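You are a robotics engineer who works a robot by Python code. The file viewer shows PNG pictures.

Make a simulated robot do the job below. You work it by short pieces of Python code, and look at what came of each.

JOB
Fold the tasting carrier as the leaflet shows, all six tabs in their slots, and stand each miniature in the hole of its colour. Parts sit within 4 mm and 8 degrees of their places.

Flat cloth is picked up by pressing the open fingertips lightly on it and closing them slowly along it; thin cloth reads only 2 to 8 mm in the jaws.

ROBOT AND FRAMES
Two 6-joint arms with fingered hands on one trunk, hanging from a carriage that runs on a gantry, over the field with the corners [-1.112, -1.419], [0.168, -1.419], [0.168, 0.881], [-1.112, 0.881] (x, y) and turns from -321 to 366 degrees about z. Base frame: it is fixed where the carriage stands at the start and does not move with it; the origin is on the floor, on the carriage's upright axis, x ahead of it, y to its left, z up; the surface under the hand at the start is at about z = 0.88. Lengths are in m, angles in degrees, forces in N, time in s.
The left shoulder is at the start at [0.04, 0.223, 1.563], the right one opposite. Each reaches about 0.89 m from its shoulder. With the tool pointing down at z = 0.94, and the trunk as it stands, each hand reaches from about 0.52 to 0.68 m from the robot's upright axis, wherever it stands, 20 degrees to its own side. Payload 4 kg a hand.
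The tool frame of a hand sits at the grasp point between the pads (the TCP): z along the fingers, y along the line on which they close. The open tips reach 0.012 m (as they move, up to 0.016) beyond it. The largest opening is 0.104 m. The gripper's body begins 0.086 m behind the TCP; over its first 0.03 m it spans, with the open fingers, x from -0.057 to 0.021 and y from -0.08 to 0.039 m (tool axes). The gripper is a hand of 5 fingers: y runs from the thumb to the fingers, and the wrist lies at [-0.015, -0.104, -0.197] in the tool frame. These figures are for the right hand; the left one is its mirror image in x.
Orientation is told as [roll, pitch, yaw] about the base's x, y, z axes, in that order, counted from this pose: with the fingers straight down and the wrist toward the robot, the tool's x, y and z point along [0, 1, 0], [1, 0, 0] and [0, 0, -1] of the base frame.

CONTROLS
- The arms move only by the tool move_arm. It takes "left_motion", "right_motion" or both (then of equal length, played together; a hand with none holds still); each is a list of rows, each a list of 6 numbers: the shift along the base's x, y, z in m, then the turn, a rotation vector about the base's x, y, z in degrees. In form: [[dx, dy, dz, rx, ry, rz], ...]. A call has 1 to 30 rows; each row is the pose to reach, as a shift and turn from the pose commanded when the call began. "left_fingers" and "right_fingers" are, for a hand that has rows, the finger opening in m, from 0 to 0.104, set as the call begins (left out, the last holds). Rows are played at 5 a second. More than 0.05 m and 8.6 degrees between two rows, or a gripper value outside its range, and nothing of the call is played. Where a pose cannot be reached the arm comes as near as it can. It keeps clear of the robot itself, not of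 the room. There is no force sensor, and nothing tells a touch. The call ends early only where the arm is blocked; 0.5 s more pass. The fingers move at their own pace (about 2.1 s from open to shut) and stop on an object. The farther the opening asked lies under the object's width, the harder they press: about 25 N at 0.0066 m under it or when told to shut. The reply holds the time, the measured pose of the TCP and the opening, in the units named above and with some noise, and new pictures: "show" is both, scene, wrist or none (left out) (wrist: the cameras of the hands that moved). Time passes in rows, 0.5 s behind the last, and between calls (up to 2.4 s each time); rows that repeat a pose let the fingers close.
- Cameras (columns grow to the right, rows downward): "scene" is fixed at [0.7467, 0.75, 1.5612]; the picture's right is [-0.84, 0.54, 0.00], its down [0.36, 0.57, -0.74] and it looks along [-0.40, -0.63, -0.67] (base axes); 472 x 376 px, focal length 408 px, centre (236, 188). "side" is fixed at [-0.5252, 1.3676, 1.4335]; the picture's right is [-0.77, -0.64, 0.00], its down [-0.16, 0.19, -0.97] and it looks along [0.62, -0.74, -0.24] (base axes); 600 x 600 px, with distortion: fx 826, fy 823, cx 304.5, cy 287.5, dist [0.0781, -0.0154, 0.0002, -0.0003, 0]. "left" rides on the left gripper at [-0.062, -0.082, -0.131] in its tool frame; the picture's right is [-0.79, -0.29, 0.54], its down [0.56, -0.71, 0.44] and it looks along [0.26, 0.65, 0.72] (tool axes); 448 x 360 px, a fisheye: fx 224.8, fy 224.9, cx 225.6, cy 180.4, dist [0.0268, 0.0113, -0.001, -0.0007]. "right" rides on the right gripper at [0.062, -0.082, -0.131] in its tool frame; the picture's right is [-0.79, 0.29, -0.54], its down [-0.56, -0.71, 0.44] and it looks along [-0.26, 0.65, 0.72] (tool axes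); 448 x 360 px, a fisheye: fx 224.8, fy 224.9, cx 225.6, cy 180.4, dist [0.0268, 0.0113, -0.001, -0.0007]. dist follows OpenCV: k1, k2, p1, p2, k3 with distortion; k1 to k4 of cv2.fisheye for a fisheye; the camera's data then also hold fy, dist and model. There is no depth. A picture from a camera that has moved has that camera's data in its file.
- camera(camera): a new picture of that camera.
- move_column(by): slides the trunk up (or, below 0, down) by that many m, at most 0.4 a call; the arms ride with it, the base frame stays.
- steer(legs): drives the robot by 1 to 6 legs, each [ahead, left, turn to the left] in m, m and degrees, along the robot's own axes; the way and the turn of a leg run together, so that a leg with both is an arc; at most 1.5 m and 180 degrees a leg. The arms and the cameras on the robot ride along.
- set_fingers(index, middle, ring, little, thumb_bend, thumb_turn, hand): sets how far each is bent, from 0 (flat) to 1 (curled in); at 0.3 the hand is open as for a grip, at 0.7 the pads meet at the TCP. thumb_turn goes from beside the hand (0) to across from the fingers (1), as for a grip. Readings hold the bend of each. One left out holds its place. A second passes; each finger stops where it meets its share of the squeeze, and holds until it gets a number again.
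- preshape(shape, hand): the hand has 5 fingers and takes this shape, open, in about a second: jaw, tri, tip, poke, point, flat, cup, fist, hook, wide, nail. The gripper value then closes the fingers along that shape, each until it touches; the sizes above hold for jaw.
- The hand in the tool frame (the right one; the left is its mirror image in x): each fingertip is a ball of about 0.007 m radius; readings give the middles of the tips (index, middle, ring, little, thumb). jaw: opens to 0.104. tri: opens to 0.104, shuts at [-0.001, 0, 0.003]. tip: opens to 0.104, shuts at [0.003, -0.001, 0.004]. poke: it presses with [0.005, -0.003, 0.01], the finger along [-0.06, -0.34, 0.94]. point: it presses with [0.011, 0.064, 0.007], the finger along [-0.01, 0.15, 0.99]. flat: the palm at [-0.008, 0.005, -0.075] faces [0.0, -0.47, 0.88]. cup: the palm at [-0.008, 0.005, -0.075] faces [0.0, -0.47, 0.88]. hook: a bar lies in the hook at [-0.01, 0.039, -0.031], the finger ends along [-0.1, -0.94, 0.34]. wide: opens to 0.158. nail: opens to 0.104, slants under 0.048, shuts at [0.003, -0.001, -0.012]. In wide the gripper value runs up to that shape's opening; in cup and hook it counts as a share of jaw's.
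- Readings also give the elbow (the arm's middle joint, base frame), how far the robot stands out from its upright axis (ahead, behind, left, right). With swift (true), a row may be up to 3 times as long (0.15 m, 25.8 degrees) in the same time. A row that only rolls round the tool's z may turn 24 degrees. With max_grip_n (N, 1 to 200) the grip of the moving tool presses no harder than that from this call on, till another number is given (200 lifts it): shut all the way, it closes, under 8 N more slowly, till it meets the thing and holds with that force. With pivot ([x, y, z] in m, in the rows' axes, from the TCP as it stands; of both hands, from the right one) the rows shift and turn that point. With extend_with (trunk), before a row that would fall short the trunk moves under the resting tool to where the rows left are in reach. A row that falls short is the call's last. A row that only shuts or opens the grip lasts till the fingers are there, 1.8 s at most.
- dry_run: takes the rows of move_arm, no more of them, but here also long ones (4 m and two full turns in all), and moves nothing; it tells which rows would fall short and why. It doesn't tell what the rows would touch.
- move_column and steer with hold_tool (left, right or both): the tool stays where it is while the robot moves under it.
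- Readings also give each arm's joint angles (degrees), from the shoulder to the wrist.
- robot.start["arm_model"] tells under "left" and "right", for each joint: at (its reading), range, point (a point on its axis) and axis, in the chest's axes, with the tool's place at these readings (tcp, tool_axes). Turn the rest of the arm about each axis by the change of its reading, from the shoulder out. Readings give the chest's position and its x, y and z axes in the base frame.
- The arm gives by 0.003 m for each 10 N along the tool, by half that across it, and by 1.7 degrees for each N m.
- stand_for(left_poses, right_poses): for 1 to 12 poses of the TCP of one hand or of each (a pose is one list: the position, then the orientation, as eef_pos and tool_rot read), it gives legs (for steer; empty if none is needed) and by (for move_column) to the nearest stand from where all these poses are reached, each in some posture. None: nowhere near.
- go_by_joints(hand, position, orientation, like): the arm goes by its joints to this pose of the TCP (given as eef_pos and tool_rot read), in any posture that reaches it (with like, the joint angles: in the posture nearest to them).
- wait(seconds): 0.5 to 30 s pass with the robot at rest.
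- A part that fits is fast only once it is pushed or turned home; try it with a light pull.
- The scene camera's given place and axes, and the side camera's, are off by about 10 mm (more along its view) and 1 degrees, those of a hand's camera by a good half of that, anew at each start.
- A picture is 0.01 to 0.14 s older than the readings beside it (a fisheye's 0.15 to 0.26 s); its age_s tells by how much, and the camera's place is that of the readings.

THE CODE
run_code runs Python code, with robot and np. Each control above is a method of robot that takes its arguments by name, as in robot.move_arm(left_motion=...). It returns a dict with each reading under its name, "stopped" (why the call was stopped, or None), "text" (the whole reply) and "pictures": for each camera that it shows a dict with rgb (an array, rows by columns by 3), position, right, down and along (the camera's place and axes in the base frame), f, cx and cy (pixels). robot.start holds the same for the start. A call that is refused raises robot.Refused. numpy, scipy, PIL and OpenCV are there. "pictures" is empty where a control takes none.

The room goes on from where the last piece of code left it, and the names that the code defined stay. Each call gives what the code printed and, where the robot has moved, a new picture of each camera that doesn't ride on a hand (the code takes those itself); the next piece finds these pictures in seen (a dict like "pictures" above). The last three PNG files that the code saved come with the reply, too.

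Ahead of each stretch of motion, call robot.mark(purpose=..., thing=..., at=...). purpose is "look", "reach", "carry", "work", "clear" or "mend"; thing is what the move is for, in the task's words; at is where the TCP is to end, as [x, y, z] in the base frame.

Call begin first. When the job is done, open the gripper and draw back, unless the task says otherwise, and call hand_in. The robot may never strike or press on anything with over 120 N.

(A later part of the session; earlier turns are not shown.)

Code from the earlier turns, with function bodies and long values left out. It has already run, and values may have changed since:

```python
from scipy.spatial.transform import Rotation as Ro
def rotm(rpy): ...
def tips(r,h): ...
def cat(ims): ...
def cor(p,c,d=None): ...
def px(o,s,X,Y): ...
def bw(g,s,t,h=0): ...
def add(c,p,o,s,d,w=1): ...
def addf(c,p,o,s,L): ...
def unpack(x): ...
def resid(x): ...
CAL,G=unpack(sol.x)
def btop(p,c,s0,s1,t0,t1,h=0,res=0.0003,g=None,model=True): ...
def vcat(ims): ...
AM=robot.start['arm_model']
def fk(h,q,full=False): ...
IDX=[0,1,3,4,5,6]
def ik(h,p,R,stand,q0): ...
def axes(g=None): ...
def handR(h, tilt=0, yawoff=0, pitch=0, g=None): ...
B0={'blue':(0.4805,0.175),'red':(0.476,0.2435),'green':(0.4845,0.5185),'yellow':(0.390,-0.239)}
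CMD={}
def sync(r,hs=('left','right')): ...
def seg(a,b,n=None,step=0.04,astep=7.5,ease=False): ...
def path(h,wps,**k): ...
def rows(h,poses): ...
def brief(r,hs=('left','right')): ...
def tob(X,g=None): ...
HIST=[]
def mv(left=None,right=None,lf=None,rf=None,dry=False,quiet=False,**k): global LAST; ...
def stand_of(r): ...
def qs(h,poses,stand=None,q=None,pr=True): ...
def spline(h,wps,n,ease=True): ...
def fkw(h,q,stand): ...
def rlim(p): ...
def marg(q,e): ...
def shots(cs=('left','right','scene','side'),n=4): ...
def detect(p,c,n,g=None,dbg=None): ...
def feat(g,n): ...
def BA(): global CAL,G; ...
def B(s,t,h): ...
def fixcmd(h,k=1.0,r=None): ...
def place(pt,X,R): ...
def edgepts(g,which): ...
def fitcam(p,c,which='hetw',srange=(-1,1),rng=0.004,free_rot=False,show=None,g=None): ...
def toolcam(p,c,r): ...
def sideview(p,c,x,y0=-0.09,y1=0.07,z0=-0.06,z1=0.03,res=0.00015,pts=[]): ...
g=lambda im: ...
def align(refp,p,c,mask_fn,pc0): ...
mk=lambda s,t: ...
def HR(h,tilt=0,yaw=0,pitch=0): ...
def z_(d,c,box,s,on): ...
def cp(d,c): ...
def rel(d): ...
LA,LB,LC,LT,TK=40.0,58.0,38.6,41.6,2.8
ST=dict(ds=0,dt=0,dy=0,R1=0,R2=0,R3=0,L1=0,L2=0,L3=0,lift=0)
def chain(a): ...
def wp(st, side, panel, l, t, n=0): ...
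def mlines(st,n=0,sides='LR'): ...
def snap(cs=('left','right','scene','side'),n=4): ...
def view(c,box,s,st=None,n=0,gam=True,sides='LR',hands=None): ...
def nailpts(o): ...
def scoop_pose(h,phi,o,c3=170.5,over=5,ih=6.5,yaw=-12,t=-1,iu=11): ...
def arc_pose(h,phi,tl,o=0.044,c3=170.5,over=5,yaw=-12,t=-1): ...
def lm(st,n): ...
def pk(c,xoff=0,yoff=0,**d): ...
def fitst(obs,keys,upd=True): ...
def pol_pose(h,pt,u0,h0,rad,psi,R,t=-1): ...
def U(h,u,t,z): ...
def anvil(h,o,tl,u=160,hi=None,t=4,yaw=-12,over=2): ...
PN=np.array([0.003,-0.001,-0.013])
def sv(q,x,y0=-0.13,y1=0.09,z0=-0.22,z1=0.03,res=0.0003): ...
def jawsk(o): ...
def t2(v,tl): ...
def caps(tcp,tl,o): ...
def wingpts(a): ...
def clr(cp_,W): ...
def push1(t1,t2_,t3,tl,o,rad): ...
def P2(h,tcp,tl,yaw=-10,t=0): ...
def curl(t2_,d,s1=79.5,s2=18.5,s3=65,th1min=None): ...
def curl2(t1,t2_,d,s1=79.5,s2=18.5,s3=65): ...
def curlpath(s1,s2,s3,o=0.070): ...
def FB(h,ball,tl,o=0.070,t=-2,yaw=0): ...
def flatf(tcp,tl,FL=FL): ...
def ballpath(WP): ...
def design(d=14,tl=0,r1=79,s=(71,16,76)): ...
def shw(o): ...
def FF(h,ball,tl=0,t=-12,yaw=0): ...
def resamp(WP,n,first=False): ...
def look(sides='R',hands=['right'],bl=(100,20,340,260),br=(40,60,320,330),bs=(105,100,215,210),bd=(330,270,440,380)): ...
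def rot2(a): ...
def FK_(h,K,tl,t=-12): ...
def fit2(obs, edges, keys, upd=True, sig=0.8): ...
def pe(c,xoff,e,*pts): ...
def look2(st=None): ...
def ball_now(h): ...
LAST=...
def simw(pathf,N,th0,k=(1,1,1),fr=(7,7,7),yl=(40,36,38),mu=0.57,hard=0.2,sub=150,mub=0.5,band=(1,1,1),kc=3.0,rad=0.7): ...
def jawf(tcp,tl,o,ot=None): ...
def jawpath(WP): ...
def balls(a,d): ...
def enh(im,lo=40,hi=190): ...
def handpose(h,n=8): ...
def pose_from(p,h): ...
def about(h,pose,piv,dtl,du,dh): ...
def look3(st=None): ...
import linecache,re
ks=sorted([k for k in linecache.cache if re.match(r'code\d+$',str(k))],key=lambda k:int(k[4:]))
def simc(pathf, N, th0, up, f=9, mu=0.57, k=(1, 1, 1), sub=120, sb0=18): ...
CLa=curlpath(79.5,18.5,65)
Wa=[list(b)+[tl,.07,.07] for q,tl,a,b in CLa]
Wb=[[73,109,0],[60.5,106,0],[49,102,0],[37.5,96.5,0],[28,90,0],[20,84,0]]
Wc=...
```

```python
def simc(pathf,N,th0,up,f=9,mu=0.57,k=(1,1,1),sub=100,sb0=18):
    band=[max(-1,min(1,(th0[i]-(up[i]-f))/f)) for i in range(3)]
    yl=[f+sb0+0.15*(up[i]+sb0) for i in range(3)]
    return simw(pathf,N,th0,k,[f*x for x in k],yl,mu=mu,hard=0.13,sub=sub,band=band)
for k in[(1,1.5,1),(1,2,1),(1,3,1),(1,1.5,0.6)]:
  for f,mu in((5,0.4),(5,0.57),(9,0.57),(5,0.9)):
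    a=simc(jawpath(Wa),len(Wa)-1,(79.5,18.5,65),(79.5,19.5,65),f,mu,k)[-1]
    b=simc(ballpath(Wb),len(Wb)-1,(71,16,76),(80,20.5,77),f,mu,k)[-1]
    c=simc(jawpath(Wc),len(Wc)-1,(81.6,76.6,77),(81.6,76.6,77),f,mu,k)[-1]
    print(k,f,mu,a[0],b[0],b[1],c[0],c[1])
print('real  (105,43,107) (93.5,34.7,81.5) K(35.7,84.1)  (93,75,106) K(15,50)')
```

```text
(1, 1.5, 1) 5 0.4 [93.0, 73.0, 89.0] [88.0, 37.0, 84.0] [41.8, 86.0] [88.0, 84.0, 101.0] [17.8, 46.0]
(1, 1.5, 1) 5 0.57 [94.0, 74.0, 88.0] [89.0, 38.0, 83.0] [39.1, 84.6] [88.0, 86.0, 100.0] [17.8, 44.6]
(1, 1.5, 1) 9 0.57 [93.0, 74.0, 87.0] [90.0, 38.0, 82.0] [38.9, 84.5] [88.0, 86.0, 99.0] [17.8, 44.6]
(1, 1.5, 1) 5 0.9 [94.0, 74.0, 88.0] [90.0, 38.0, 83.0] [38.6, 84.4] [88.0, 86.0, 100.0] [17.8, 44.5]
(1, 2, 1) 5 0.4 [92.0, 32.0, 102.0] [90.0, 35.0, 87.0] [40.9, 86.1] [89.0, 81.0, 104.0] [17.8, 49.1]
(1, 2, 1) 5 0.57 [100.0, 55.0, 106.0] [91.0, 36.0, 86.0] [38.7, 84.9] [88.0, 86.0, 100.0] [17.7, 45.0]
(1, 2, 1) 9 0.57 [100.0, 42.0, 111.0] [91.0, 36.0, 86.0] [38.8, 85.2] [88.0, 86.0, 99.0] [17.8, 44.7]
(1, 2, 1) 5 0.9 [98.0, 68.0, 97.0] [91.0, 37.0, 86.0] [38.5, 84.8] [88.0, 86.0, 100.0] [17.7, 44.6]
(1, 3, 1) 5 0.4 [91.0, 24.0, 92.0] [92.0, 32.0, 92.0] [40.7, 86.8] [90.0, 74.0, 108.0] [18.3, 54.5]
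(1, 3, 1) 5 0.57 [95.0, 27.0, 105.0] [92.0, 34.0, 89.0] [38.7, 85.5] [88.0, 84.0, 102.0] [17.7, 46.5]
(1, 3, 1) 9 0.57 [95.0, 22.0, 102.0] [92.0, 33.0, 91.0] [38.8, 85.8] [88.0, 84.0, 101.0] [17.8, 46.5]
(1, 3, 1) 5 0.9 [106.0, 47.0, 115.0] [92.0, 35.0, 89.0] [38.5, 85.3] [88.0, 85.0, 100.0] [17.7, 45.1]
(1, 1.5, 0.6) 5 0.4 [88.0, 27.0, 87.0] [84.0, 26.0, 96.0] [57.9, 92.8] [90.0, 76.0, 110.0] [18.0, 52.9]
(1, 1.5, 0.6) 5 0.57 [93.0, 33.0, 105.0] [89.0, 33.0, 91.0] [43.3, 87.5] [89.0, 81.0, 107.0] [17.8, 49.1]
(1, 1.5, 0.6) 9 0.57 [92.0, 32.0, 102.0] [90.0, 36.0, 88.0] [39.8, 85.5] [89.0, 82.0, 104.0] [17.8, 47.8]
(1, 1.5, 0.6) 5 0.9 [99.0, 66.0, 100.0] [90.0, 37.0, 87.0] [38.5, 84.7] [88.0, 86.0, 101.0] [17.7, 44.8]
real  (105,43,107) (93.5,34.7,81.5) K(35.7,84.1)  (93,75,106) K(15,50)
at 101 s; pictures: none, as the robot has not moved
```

```python
MIR=np.array([-1,1,1])
thL=lambda o:nailpts(o)[0]*MIR; ixL=lambda o:nailpts(o)[1]*MIR; PNL=PN*MIR
print(stand_of(LAST)); print(np.array(AM['left']['range'])[IDX])
def chk(h,poses):
    for q in qs(h,poses,pr=False): print('   ',np.round(q[IDX]))
for ds in(9,0,-10):
  for tl,yw in((-20,-12),(-20,-16),(-23,-16)):
    ps=[place(thL(.046),B(ds+228,2,hh),HR('left',tl,yw)) for hh in(60,15)]
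    d=robot.dry_run(left_motion=rows('left',ps)); print(ds,tl,yw,d['text'].split('\n')[0][:150])
    q=qs('left',ps,pr=False); print('    ',np.round(q[1][IDX]))
```

```text
(-0.0451, -0.2142, np.float64(22.15357215808545), 1.4525)
[[ -66.  170.]
 [ -23.  147.]
 [   2.  144.]
 [-164.  164.]
 [-115.  115.]
 [-172.  172.]]
9 -20 -12 every row is in reach
     [ 31.  12.  49.  68. -81. -96.]
9 -20 -16 every row is in reach
     [ 28.  12.  53.  68. -78. -92.]
9 -23 -16 every row is in reach
     [ 29.  13.  51.  72. -78. -94.]
0 -20 -12 every row is in reach
     [ 30.  11.  50.  67. -81. -95.]
0 -20 -16 every row is in reach
     [ 27.  11.  55.  68. -78. -91.]
0 -23 -16 every row is in reach
     [ 28.  12.  52.  72. -78. -94.]
-10 -20 -12 every row is in reach
     [ 30.  10.  51.  66. -80. -94.]
-10 -20 -16 every row is in reach
     [ 27.  10.  56.  67. -77. -90.]
-10 -23 -16 every row is in reach
     [ 28.  11.  53.  71. -78. -93.]
at 101 s; pictures: scene, side
```

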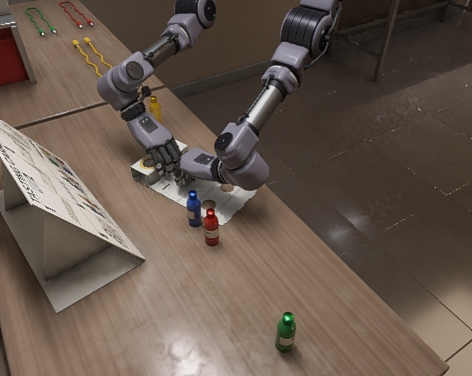

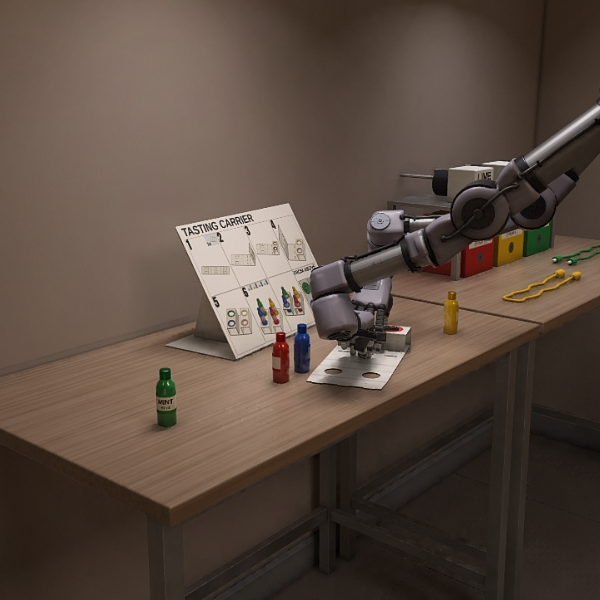

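```python
RE=HR('left',-23,-13)
hov=place(thL(.046),U('left',236,-8,62),RE)
pl=spline('left',[(U('left',56,-5,34),HR('left',-27,-1)),(U('left',130,-7,62),HR('left',-25,-7)),hov],9)
print([np.round(tob(p)*1000).tolist() for p,R in pl])
pr=[CMD['right']]*len(pl)
d=mv(left=pl,right=pr,dry=True)
if 'every row' in d['text']:
    robot.mark(purpose='reach',thing="left wing's end (left hand); the right hand holds the finished tube",at=[float(v) for v in hov[0]])
    r=mv(left=pl,right=pr,rf=0.056,lf=0.06)
    r=robot.preshape(shape='nail',hand='left'); LAST=r; brief(r)
    snap(n=4)
    a=view('left',(0,0,448,360),2,ST,hands=['left','right']); b=view('right',(0,0,448,360),2,ST,hands=['left','right'])
    cat([a,b]).save('a.png')
    a=view('scene',(120,100,340,290),4,ST); b=view('side',(220,240,440,430),4,ST)
    cat([a,b]).save('b.png')
```

```text
[[61.0, -4.0, 21.0], [67.0, -5.0, 38.0], [83.0, -6.0, 51.0], [106.0, -7.0, 58.0], [133.0, -7.0, 62.0], [158.0, -6.0, 63.0], [179.0, -4.0, 63.0], [197.0, -2.0, 63.0], [212.0, -0.0, 62.0]]
every row is in reach
left fingertips at the last pose, as now bent (base frame): [[0.366, 0.176, 0.941], [0.379, 0.186, 0.942], [0.39, 0.197, 0.944], [0.403, 0.21, 0.956], [0.37, 0.185, 0.943]]
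right fingertips at the last pose, as now bent (base frame): [[0.433, -0.012, 0.894], [0.45, -0.004, 0.894], [0.468, 0.003, 0.898], [0.49, 0.01, 0.91], [0.473, -0.088, 0.891]]
t 103.7 stopped None chest [-0.0456, -0.2147, 1.4525]
  ! left joints allow a turn about the tool's z of: [40.0, -140.0]
  ! right joints allow a turn about the tool's z of: [10.0, -20.0]
left stz [212.2  -0.3  60.3] err [ 0.3 -0.1 -1.9] [-0.  -0.3  0.1] open 0.0586 jaw [0.47, 0.47, 0.47, 0.47, 0.49, 1.0] q [24.3, 15.3, 0.0, 65.5, 73.9, -84.3, -86.2]
   tips [[175.9, -1.0, 71.7], [180.1, 17.2, 71.4], [184.5, 35.7, 73.9], [193.9, 56.0, 87.3], [245.5, -7.3, 42.5]]
right stz [-36.1  -5.7  13.3] err [-0.4 -1.  -1.7] [-0.  -0.   0.2] open 0.0563 jaw [0.49, 0.49, 0.49, 0.49, 0.48, 1.0] q [31.1, -13.2, 0.0, 53.8, 27.7, -81.9, -86.9]
   tips [[-0.7, -14.8, 10.2], [-0.8, 3.7, 11.6], [-0.8, 23.6, 13.1], [-1.5, 44.0, 26.4], [-73.8, -6.2, 8.6]]
t 104.6 stopped None chest [-0.0456, -0.2147, 1.4525]
left stz [212.2  -0.3  60.3] err [ 0.3 -0.1 -1.9] [-0.  -0.3  0.1] open 0.1038 nail [0.3, 0.92, 0.93, 0.94, 0.33, 0.98] q [24.3, 15.3, 0.0, 65.5, 73.9, -84.3, -86.2]
   tips [[156.4, 1.2, 79.4], [235.0, 4.5, 100.1], [244.7, 19.2, 105.9], [253.1, 32.8, 111.6], [264.7, -12.9, 35.4]]
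right stz [-35.8  -5.7  13.3] err [-0.1 -1.  -1.7] [-0.  -0.   0.2] open 0.0568 jaw [0.49, 0.49, 0.49, 0.5, 0.48, 1.0] q [31.1, -13.3, 0.0, 53.8, 27.7, -81.9, -86.9]
   tips [[-0.4, -14.8, 10.2], [-0.6, 3.7, 11.6], [-0.6, 23.6, 13.1], [-1.4, 43.8, 25.5], [-73.6, -6.2, 8.6]]
at 105 s; pictures: scene, side, a.png, b.png
```

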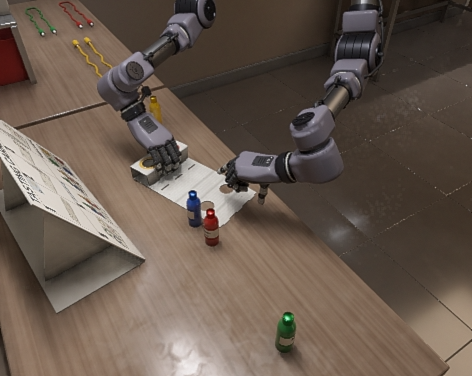

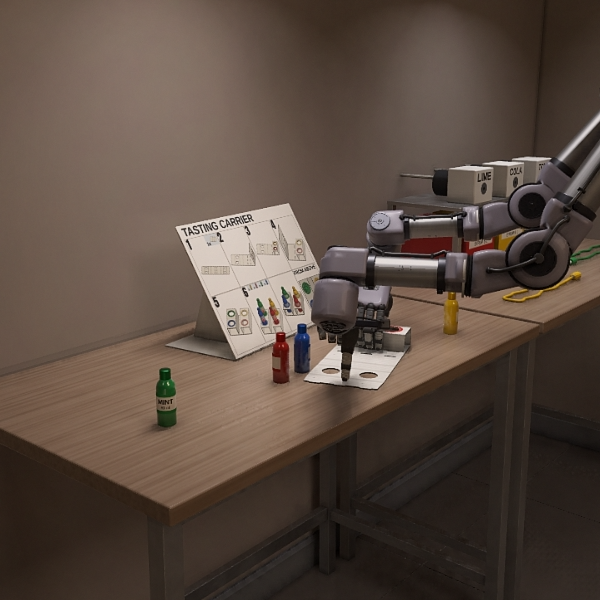

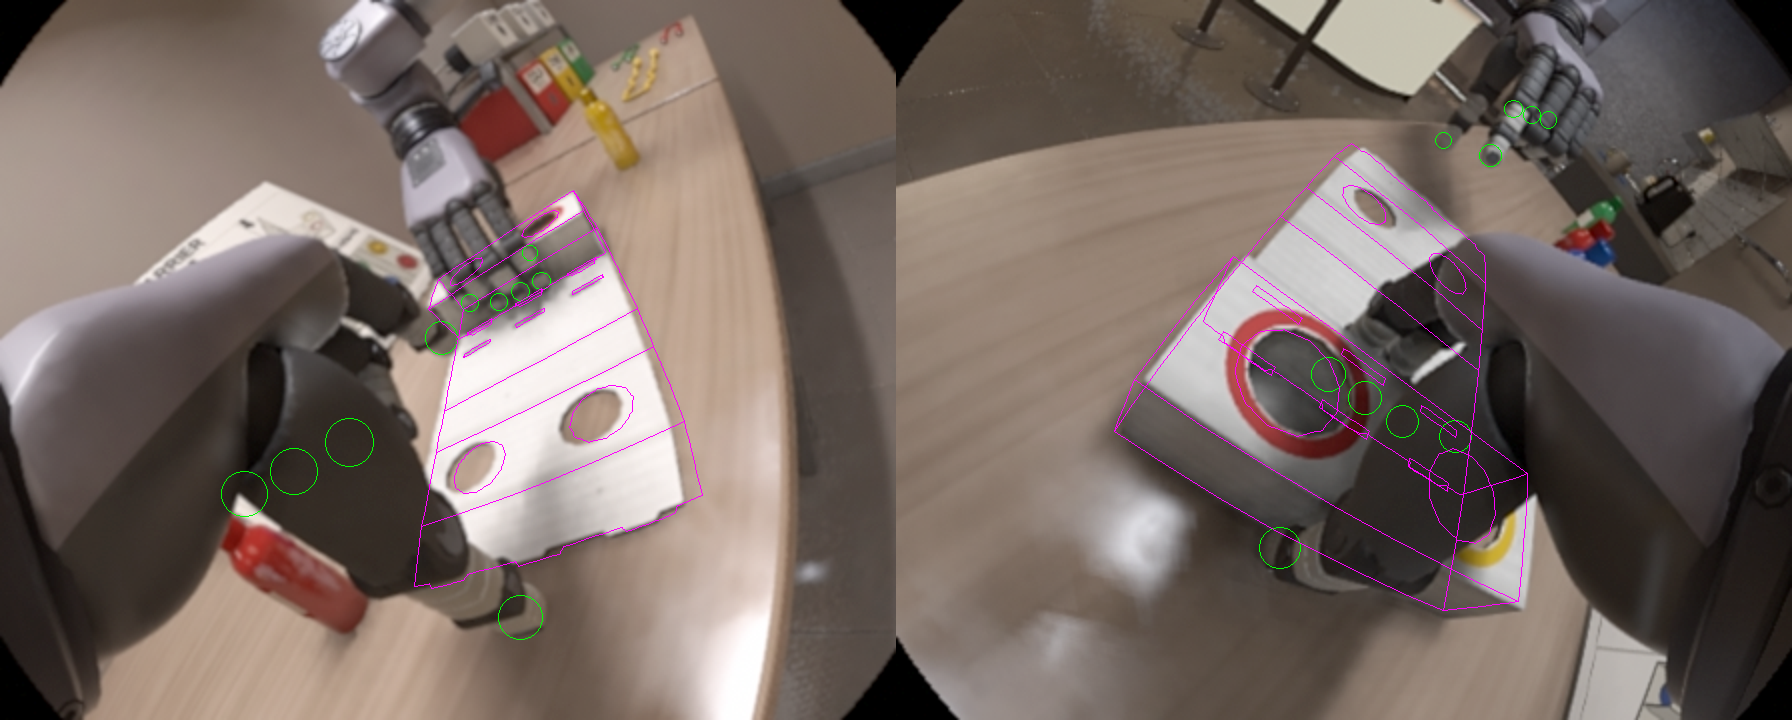

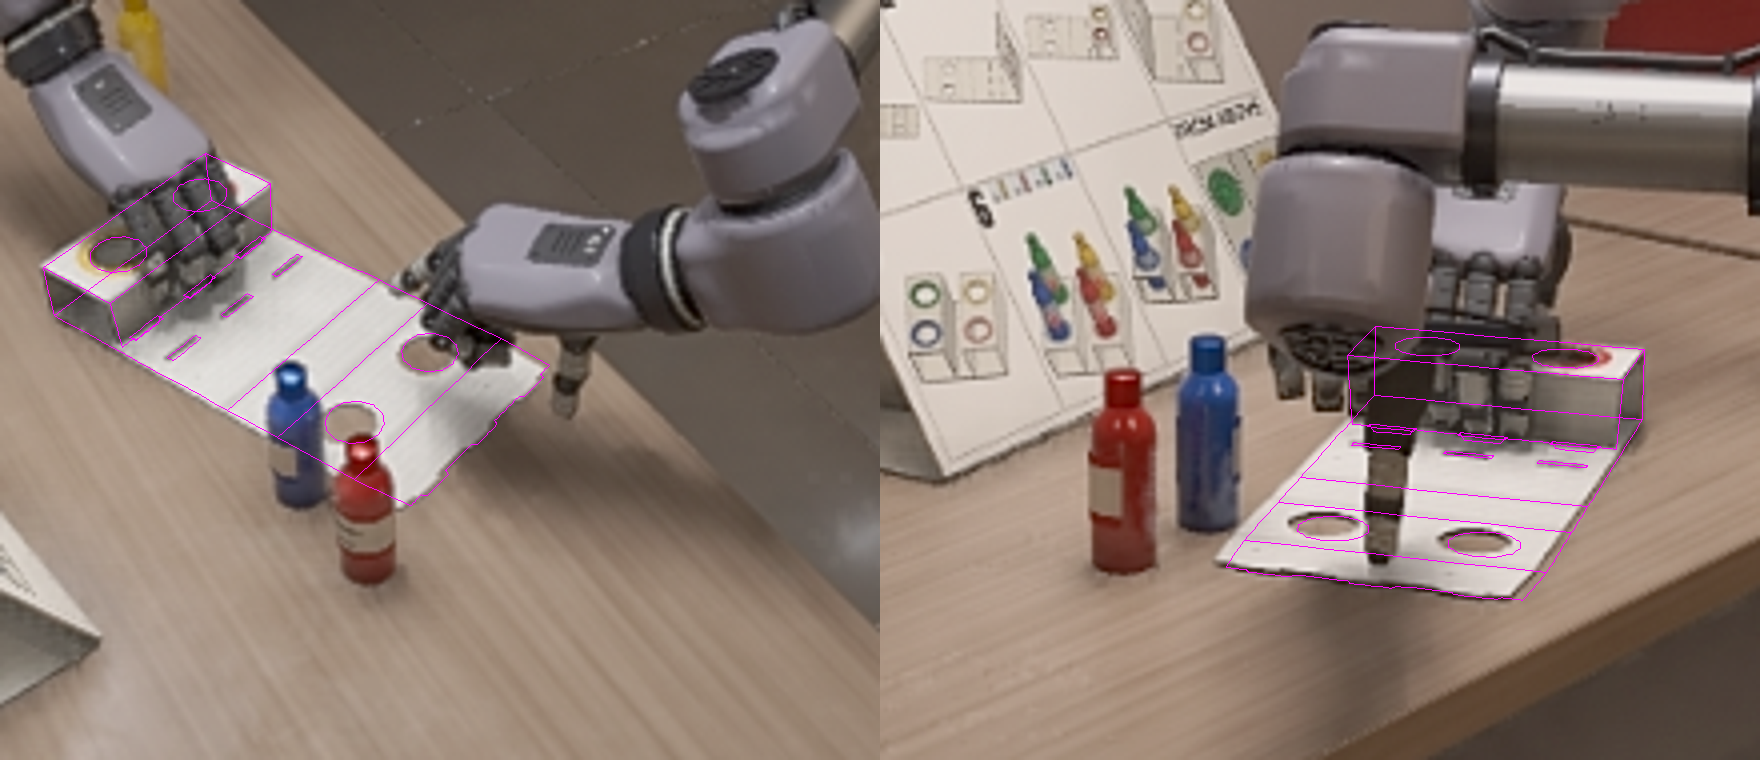

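```python
snap(n=6)
a=view('left',(200,85,360,305),4.2,None); b=view('scene',(125,135,265,250),7,None)
cat([a,b]).save('a.png')
a=view('side',(265,320,420,395),8,None)
a.save('b.png')
```

```text
at 105 s; pictures: a.png, b.png
```

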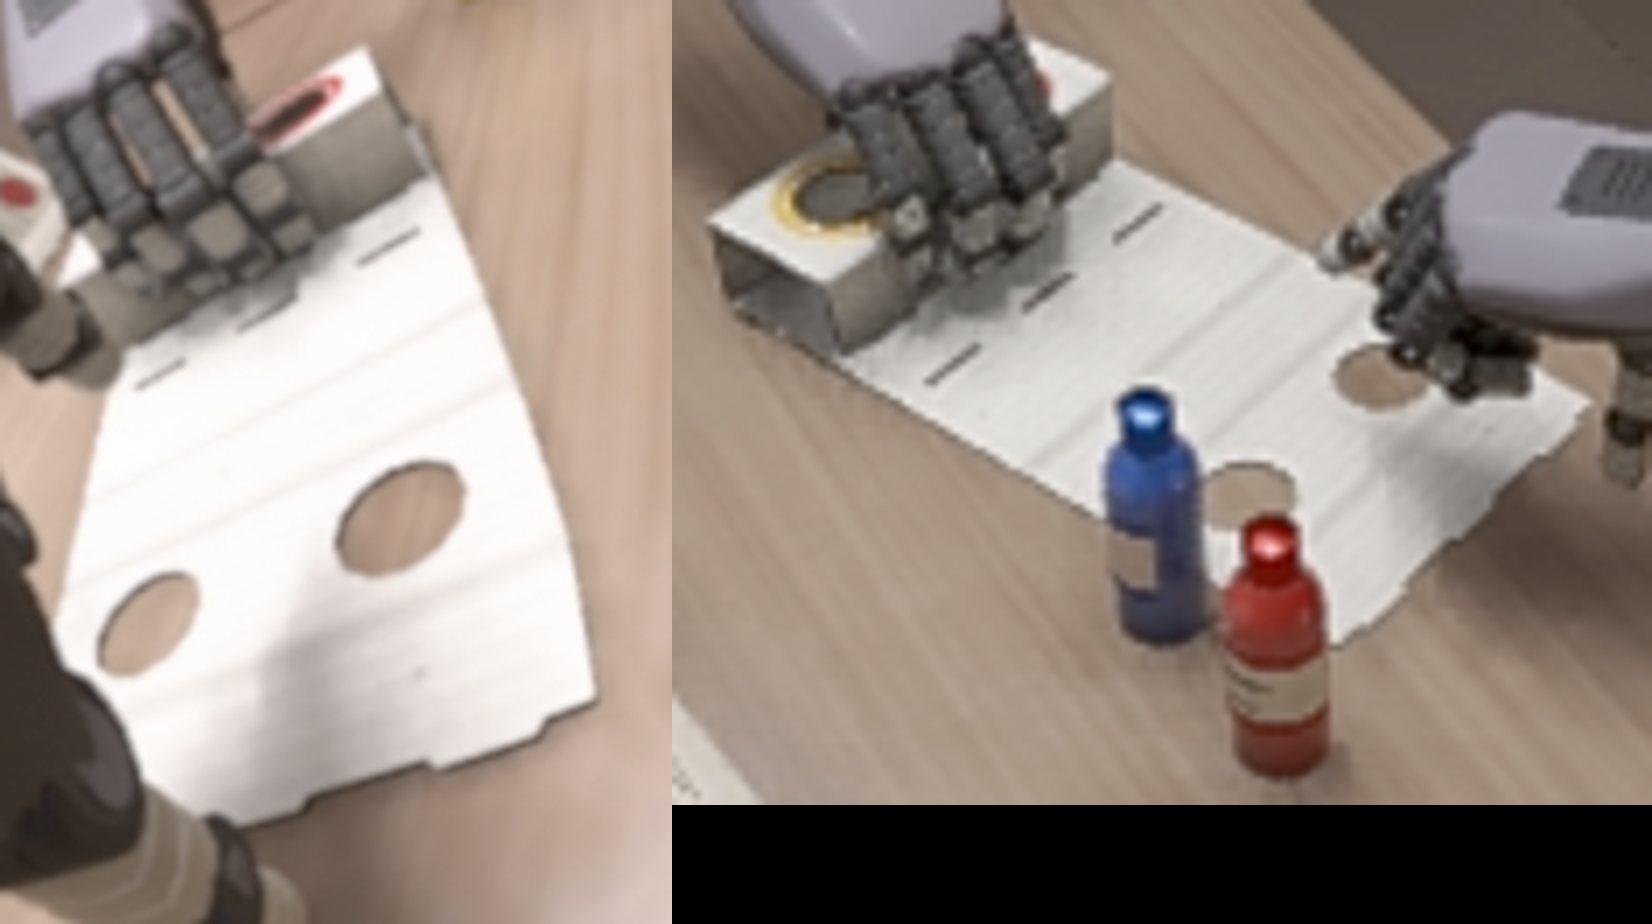

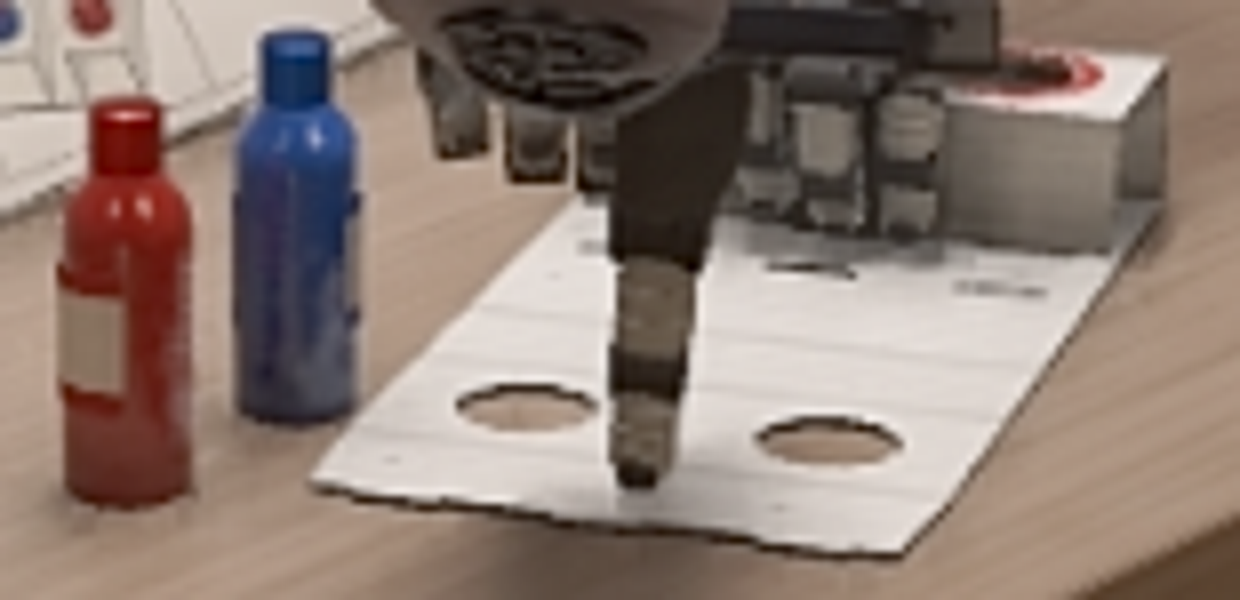

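```python
def wp(st,side,panel,l,t,n=0):
    sg=1 if side=='L' else -1
    if panel==0: u,h=l,-TK/2+n
    else:
        P_,ph=chain([st[side+k] for k in '123']); f=np.radians(ph[panel-1]); u,h=P_[panel-1]+l*np.array([np.cos(f),np.sin(f)])+n*np.array([-np.sin(f),np.cos(f)])
    s=sg*u; b=np.radians(st.get('pi',0)); s,h=s*np.cos(b)-h*np.sin(b),h*np.cos(b)+s*np.sin(b)
    c=np.radians(st.get('ro',0)); t,h=t*np.cos(c)-h*np.sin(c),h*np.cos(c)+t*np.sin(c)
    h=h+st.get('dz',0)
    a=np.radians(st['dy']); return B(st['ds']+s*np.cos(a)+t*np.sin(a),st['dt']+t*np.cos(a)-s*np.sin(a),h)
ST.update(dz=0.2,pi=0,ro=0,lift=0)
obs=pk('left',0,h_L_N=(401,518),h_L_F=(148,623),e_L_N=(595,695),s_L_N=(388,248),s_L_F=(160,375),s_L_M=(268,314),c2_R_N_o=(363,45))+pk('scene',672,h_L_N=(1380,377),h_L_F=(1247,495),e_L_N=(1590,403),s_L_N=(1138,224),s_L_M=(1047,294),s_L_F=(952,364),c2_R_F_o=(707,220),c3_R_N_m=(1113,75))+pk('side',0,h_L_F=(527,407),h_L_N=(828,440),e_L_F=(312,480),e_L_N=(902,548),s_L_N=(1000,289),c3_R_N_m=(1122,121))
fit2(obs,[],['ds','dt','dy','dz','pi','ro'])
print({k:np.round(tob(np.r_[v[:2],0.88])*1000,1) for k,v in B0.items()})
print(np.round(tob(wp(ST,'L',2,40,75))*1000,1))
```

```text
{'ds': (8.1, 0.6), 'dt': (4.8, 0.5), 'dy': (-1.1, 0.2), 'dz': (-0.3, 0.5), 'pi': (0.2, 0.2), 'ro': (-0.1, 0.3)} rms 0.44 [ 0.5  0.2 -0.4] edge res []
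{'blue': array([161.3, 101.2,  -1.9]), 'red': array([226.4, 122.9,  -1.9]), 'green': array([477.7, 234.9,  -1.9]), 'yellow': array([-187.6, -139.4,   -1.9])}
[160.6  82.7  -1.3]
at 105 s; pictures: none, as the robot has not moved
```

```python
def shiftp(pose,ds=0,dt=0,dh=0,yaw=0):
    p,R=pose; return (p+B(ds,dt,dh)-B(0,0,0),Ro.from_euler('z',yaw,degrees=True).as_matrix()@R)
RG0=CMD['right']
pr=[shiftp(RG0,0,dt,dh,yw) for dt,dh,yw in [(-1.5,1,0.3),(-4,4,0.8),(-6.5,10,1.1),(-8,17,1.2),(-8,23,1.2),(-8,27,1.2),(-8,28.5,1.2)]]
pl=seg(CMD['left'],place(thL(.046),U('left',235,-10,56),RE),7)
d=mv(left=pl,right=pr,dry=True)
if 'every row' in d['text']:
    robot.mark(purpose='carry',thing="carrier blank: lift it so the left thumb can get under the left wing's end",at=[float(v) for v in pr[-1][0]])
    r=mv(left=pl,right=pr,lf=0.046)
    ST.update(dt=-2.5,dy=0.1,dz=28,pi=0,ro=0)
    snap(n=6)
    a=view('left',(200,65,380,305),3.8,ST,hands=['left']); b=view('scene',(125,125,275,245),7,ST,hands=['left'])
    cat([a,b]).save('a.png')
    view('side',(265,305,420,390),8,ST,hands=['left']).save('b.png')
```

```text
every row is in reach
left fingertips at the last pose, as now bent (base frame): [[0.389, 0.131, 0.957], [0.362, 0.205, 0.977], [0.372, 0.219, 0.983], [0.381, 0.233, 0.987], [0.335, 0.225, 0.912]]
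right fingertips at the last pose, as now bent (base frame): [[0.427, -0.022, 0.922], [0.445, -0.015, 0.922], [0.462, -0.007, 0.925], [0.482, 0.0, 0.938], [0.465, -0.085, 0.92]]
t 106.5 stopped None chest [-0.0456, -0.2147, 1.4525]
  ! left joints allow a turn about the tool's z of: [40.0, -140.0]
  ! right joints allow a turn about the tool's z of: [10.0, -40.0]
left stz [210.4  -2.6  56.5] err [ 0.3 -0.4  0.3] [-0.  -0.3  0.1] open 0.0445 nail [0.61, 0.93, 0.95, 0.96, 0.4, 1.0] q [24.1, 15.1, 0.0, 65.0, 73.8, -83.9, -86.9]
   tips [[186.8, -6.7, 79.0], [234.4, 2.2, 97.9], [243.7, 16.5, 105.1], [252.8, 30.4, 109.9], [242.7, -11.1, 56.2]]
right stz [-35.  -12.4  42.4] err [ 0.7  0.3 -1.1] [-0.2  0.1 -0.2] open 0.0569 jaw [0.48, 0.48, 0.49, 0.51, 0.48, 1.0] q [28.3, -14.4, 0.0, 63.3, 26.1, -88.6, -84.4]
   tips [[0.2, -21.9, 39.2], [0.3, -3.4, 40.6], [-0.8, 16.1, 42.2], [-2.1, 36.8, 55.5], [-72.1, -11.8, 38.7]]
at 107 s; pictures: scene, side, a.png, b.png
```

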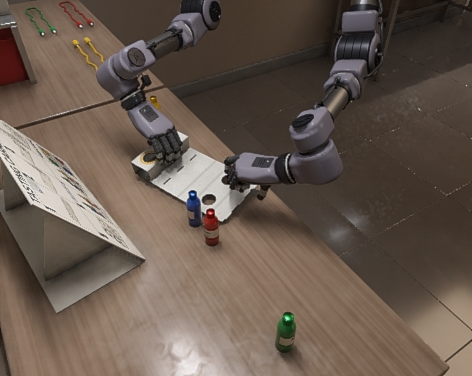

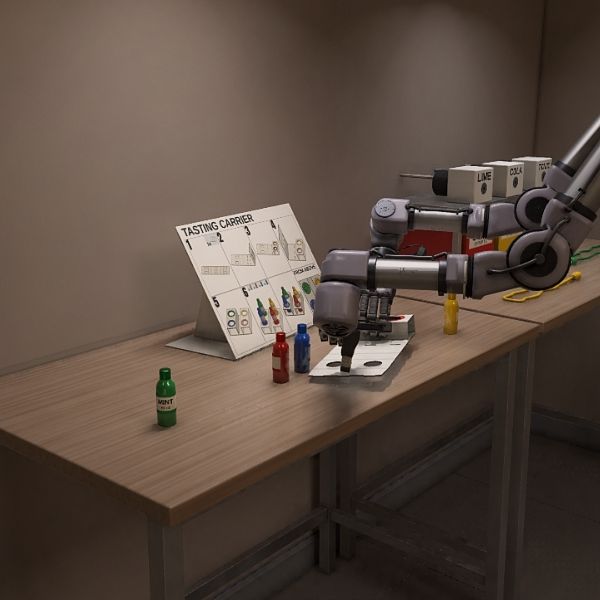

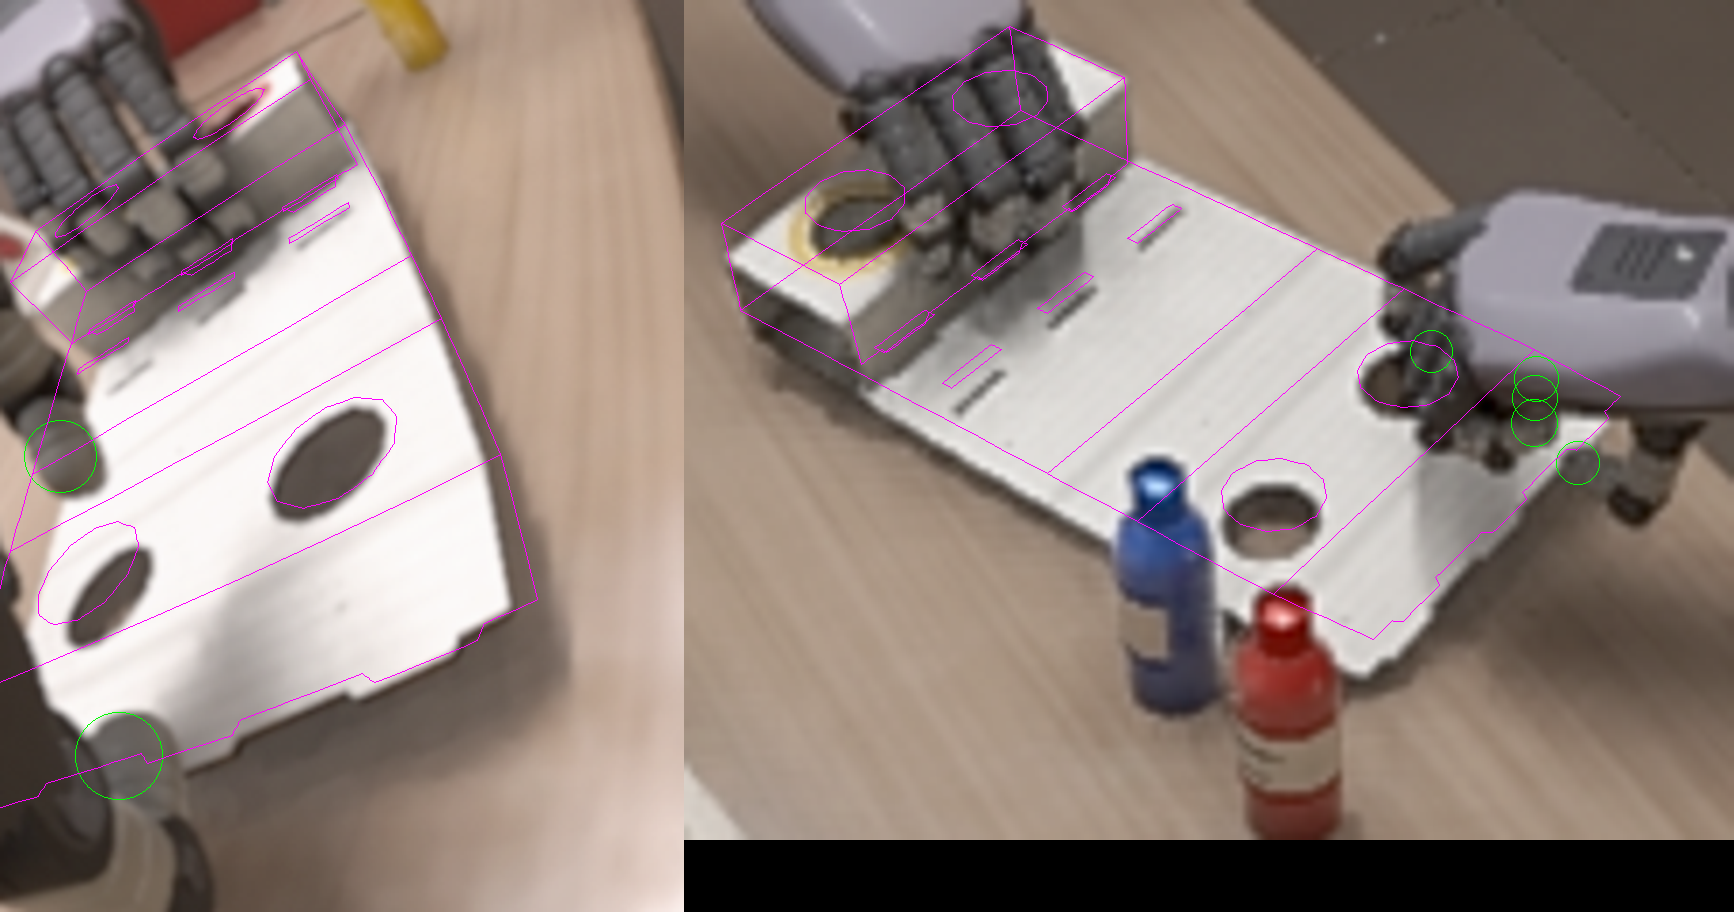

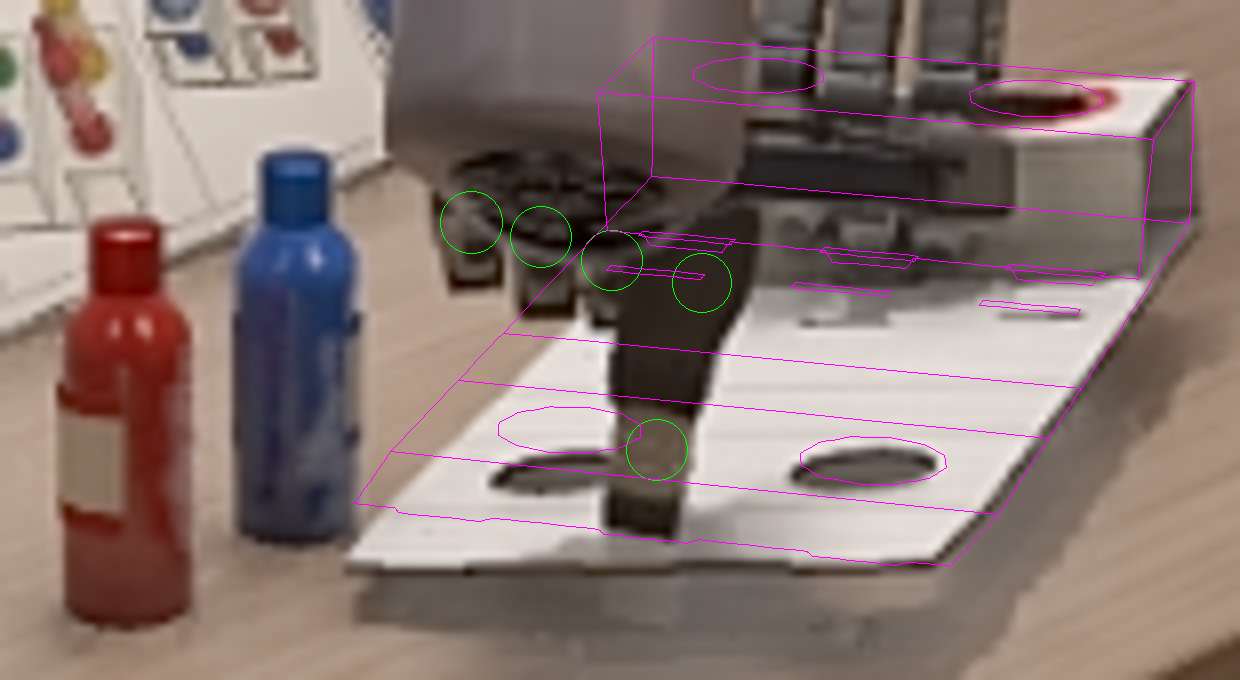

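```python
obs=pk('left',0,h_L_N=(330,465),h_L_F=(110,597),e_L_N=(512,607),s_L_N=(323,230),s_L_M=(220,303),s_L_F=(130,377),c2_R_N_o=(296,52))+pk('scene',684,h_L_F=(1271,520),e_L_F=(1365,677),s_L_N=(1161,226),s_L_M=(1071,306),s_L_F=(978,393),c2_R_F_o=(727,258),c3_R_N_m=(1125,77))+pk('side',0,h_L_N=(866,466),h_L_F=(565,472),e_L_F=(347,562),e_L_N=(940,560),s_L_N=(1041,315),c3_R_N_m=(1148,137),c2_R_N_o=(1190,75))
fit2(obs,[],['ds','dt','dy','dz','pi','ro'])
for t in(-72,-8,0,72): print(t,np.round(tob(wp(ST,'L',3,LT,t,1.4))*1000,1),np.round(tob(wp(ST,'L',2,36,t,1.4))*1000,1))
print(np.round(tob(wp(ST,'L',2,40,75))*1000,1))
```

```text
{'ds': (7.8, 0.6), 'dt': (-5.4, 0.4), 'dy': (-1.5, 0.1), 'dz': (19.6, 0.5), 'pi': (0.1, 0.2), 'ro': (-7.2, 0.3)} rms 0.58 [ 0.7  0.2 -0.2] edge res []
-72 [223.2 -71.3  28.9] [159.6 -72.9  28.9]
-8 [221.5  -7.8  20.8] [157.9  -9.5  20.8]
0 [2.213e+02 1.000e-01 1.980e+01] [157.7  -1.5  19.8]
72 [219.5  71.5  10.8] [155.9  69.9  10.7]
[159.8  72.8   8.9]
at 107 s; pictures: none, as the robot has not moved
```

```python
o=0.046
wps=[place(thL(o),U('left',231,-9,32),RE),place(thL(o),U('left',225,-8,17.5),RE),place(thL(o),U('left',215,-8,15.5),RE),place(thL(o),U('left',204,-8,15.5),RE)]
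pl=spline('left',wps,9)
print([np.round(tob(p+R@thL(o))*1000,1).tolist() for p,R in pl])
pr=[shiftp(CMD['right'],0,0,dh) for dh in(1.5,3,4)]
d=mv(left=pl,right=pr,dry=True)
if 'every row' in d['text']:
    robot.mark(purpose='reach',thing="left wing's end panel, thumb underneath",at=[float(v) for v in pl[-1][0]])
    r=mv(left=pl,right=pr)
    ST['dz']+=4
    snap(n=6)
    a=view('left',(120,65,380,305),3.8,ST,hands=['left']); b=view('scene',(165,145,275,245),7,ST,hands=['left'])
    cat([a,b]).save('a.png')
    view('side',(265,305,420,400),8,ST,hands=['left']).save('b.png')
```

```text
[[242.2, -9.9, 51.2], [241.1, -9.7, 45.1], [239.8, -9.3, 37.8], [238.4, -8.8, 29.5], [236.0, -8.3, 21.4], [230.8, -8.0, 16.5], [223.4, -8.0, 15.5], [216.9, -8.0, 15.4], [211.8, -8.0, 15.5]]
every row is in reach
left fingertips at the last pose, as now bent (base frame): [[0.385, 0.13, 0.919], [0.375, 0.177, 0.938], [0.385, 0.191, 0.944], [0.395, 0.205, 0.95], [0.36, 0.18, 0.896]]
right fingertips at the last pose, as now bent (base frame): [[0.427, -0.022, 0.926], [0.445, -0.015, 0.926], [0.463, -0.008, 0.929], [0.482, -0.001, 0.942], [0.464, -0.085, 0.924]]
t 108.8 stopped None chest [-0.0456, -0.2147, 1.4525]
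  ! left joints allow a turn about the tool's z of: [20.0, -110.0]
  ! right joints allow a turn about the tool's z of: [0.0, -40.0]
left stz [179.3  -0.5  15.4] err [ 0.5 -0.3 -0.3] [-0.  -0.3  0.1] open 0.0445 nail [0.61, 0.93, 0.95, 0.96, 0.4, 1.0] q [26.9, 10.6, 0.0, 54.2, 70.5, -79.9, -94.1]
   tips [[155.7, -4.7, 37.9], [203.3, 4.3, 56.8], [212.6, 18.5, 64.0], [221.7, 32.5, 68.8], [211.6, -9.0, 15.1]]
right stz [-35.8 -13.2  47.3] err [-0.1 -0.5 -0.2] [-0.2  0.1 -0.2] open 0.057 jaw [0.49, 0.49, 0.49, 0.52, 0.48, 1.0] q [28.2, -14.5, 0.0, 64.4, 25.9, -89.4, -84.0]
   tips [[-0.5, -22.7, 44.1], [-0.5, -4.2, 45.5], [-1.6, 15.3, 47.1], [-3.2, 36.0, 61.3], [-73.8, -12.1, 43.4]]
at 109 s; pictures: scene, side, a.png, b.png
```

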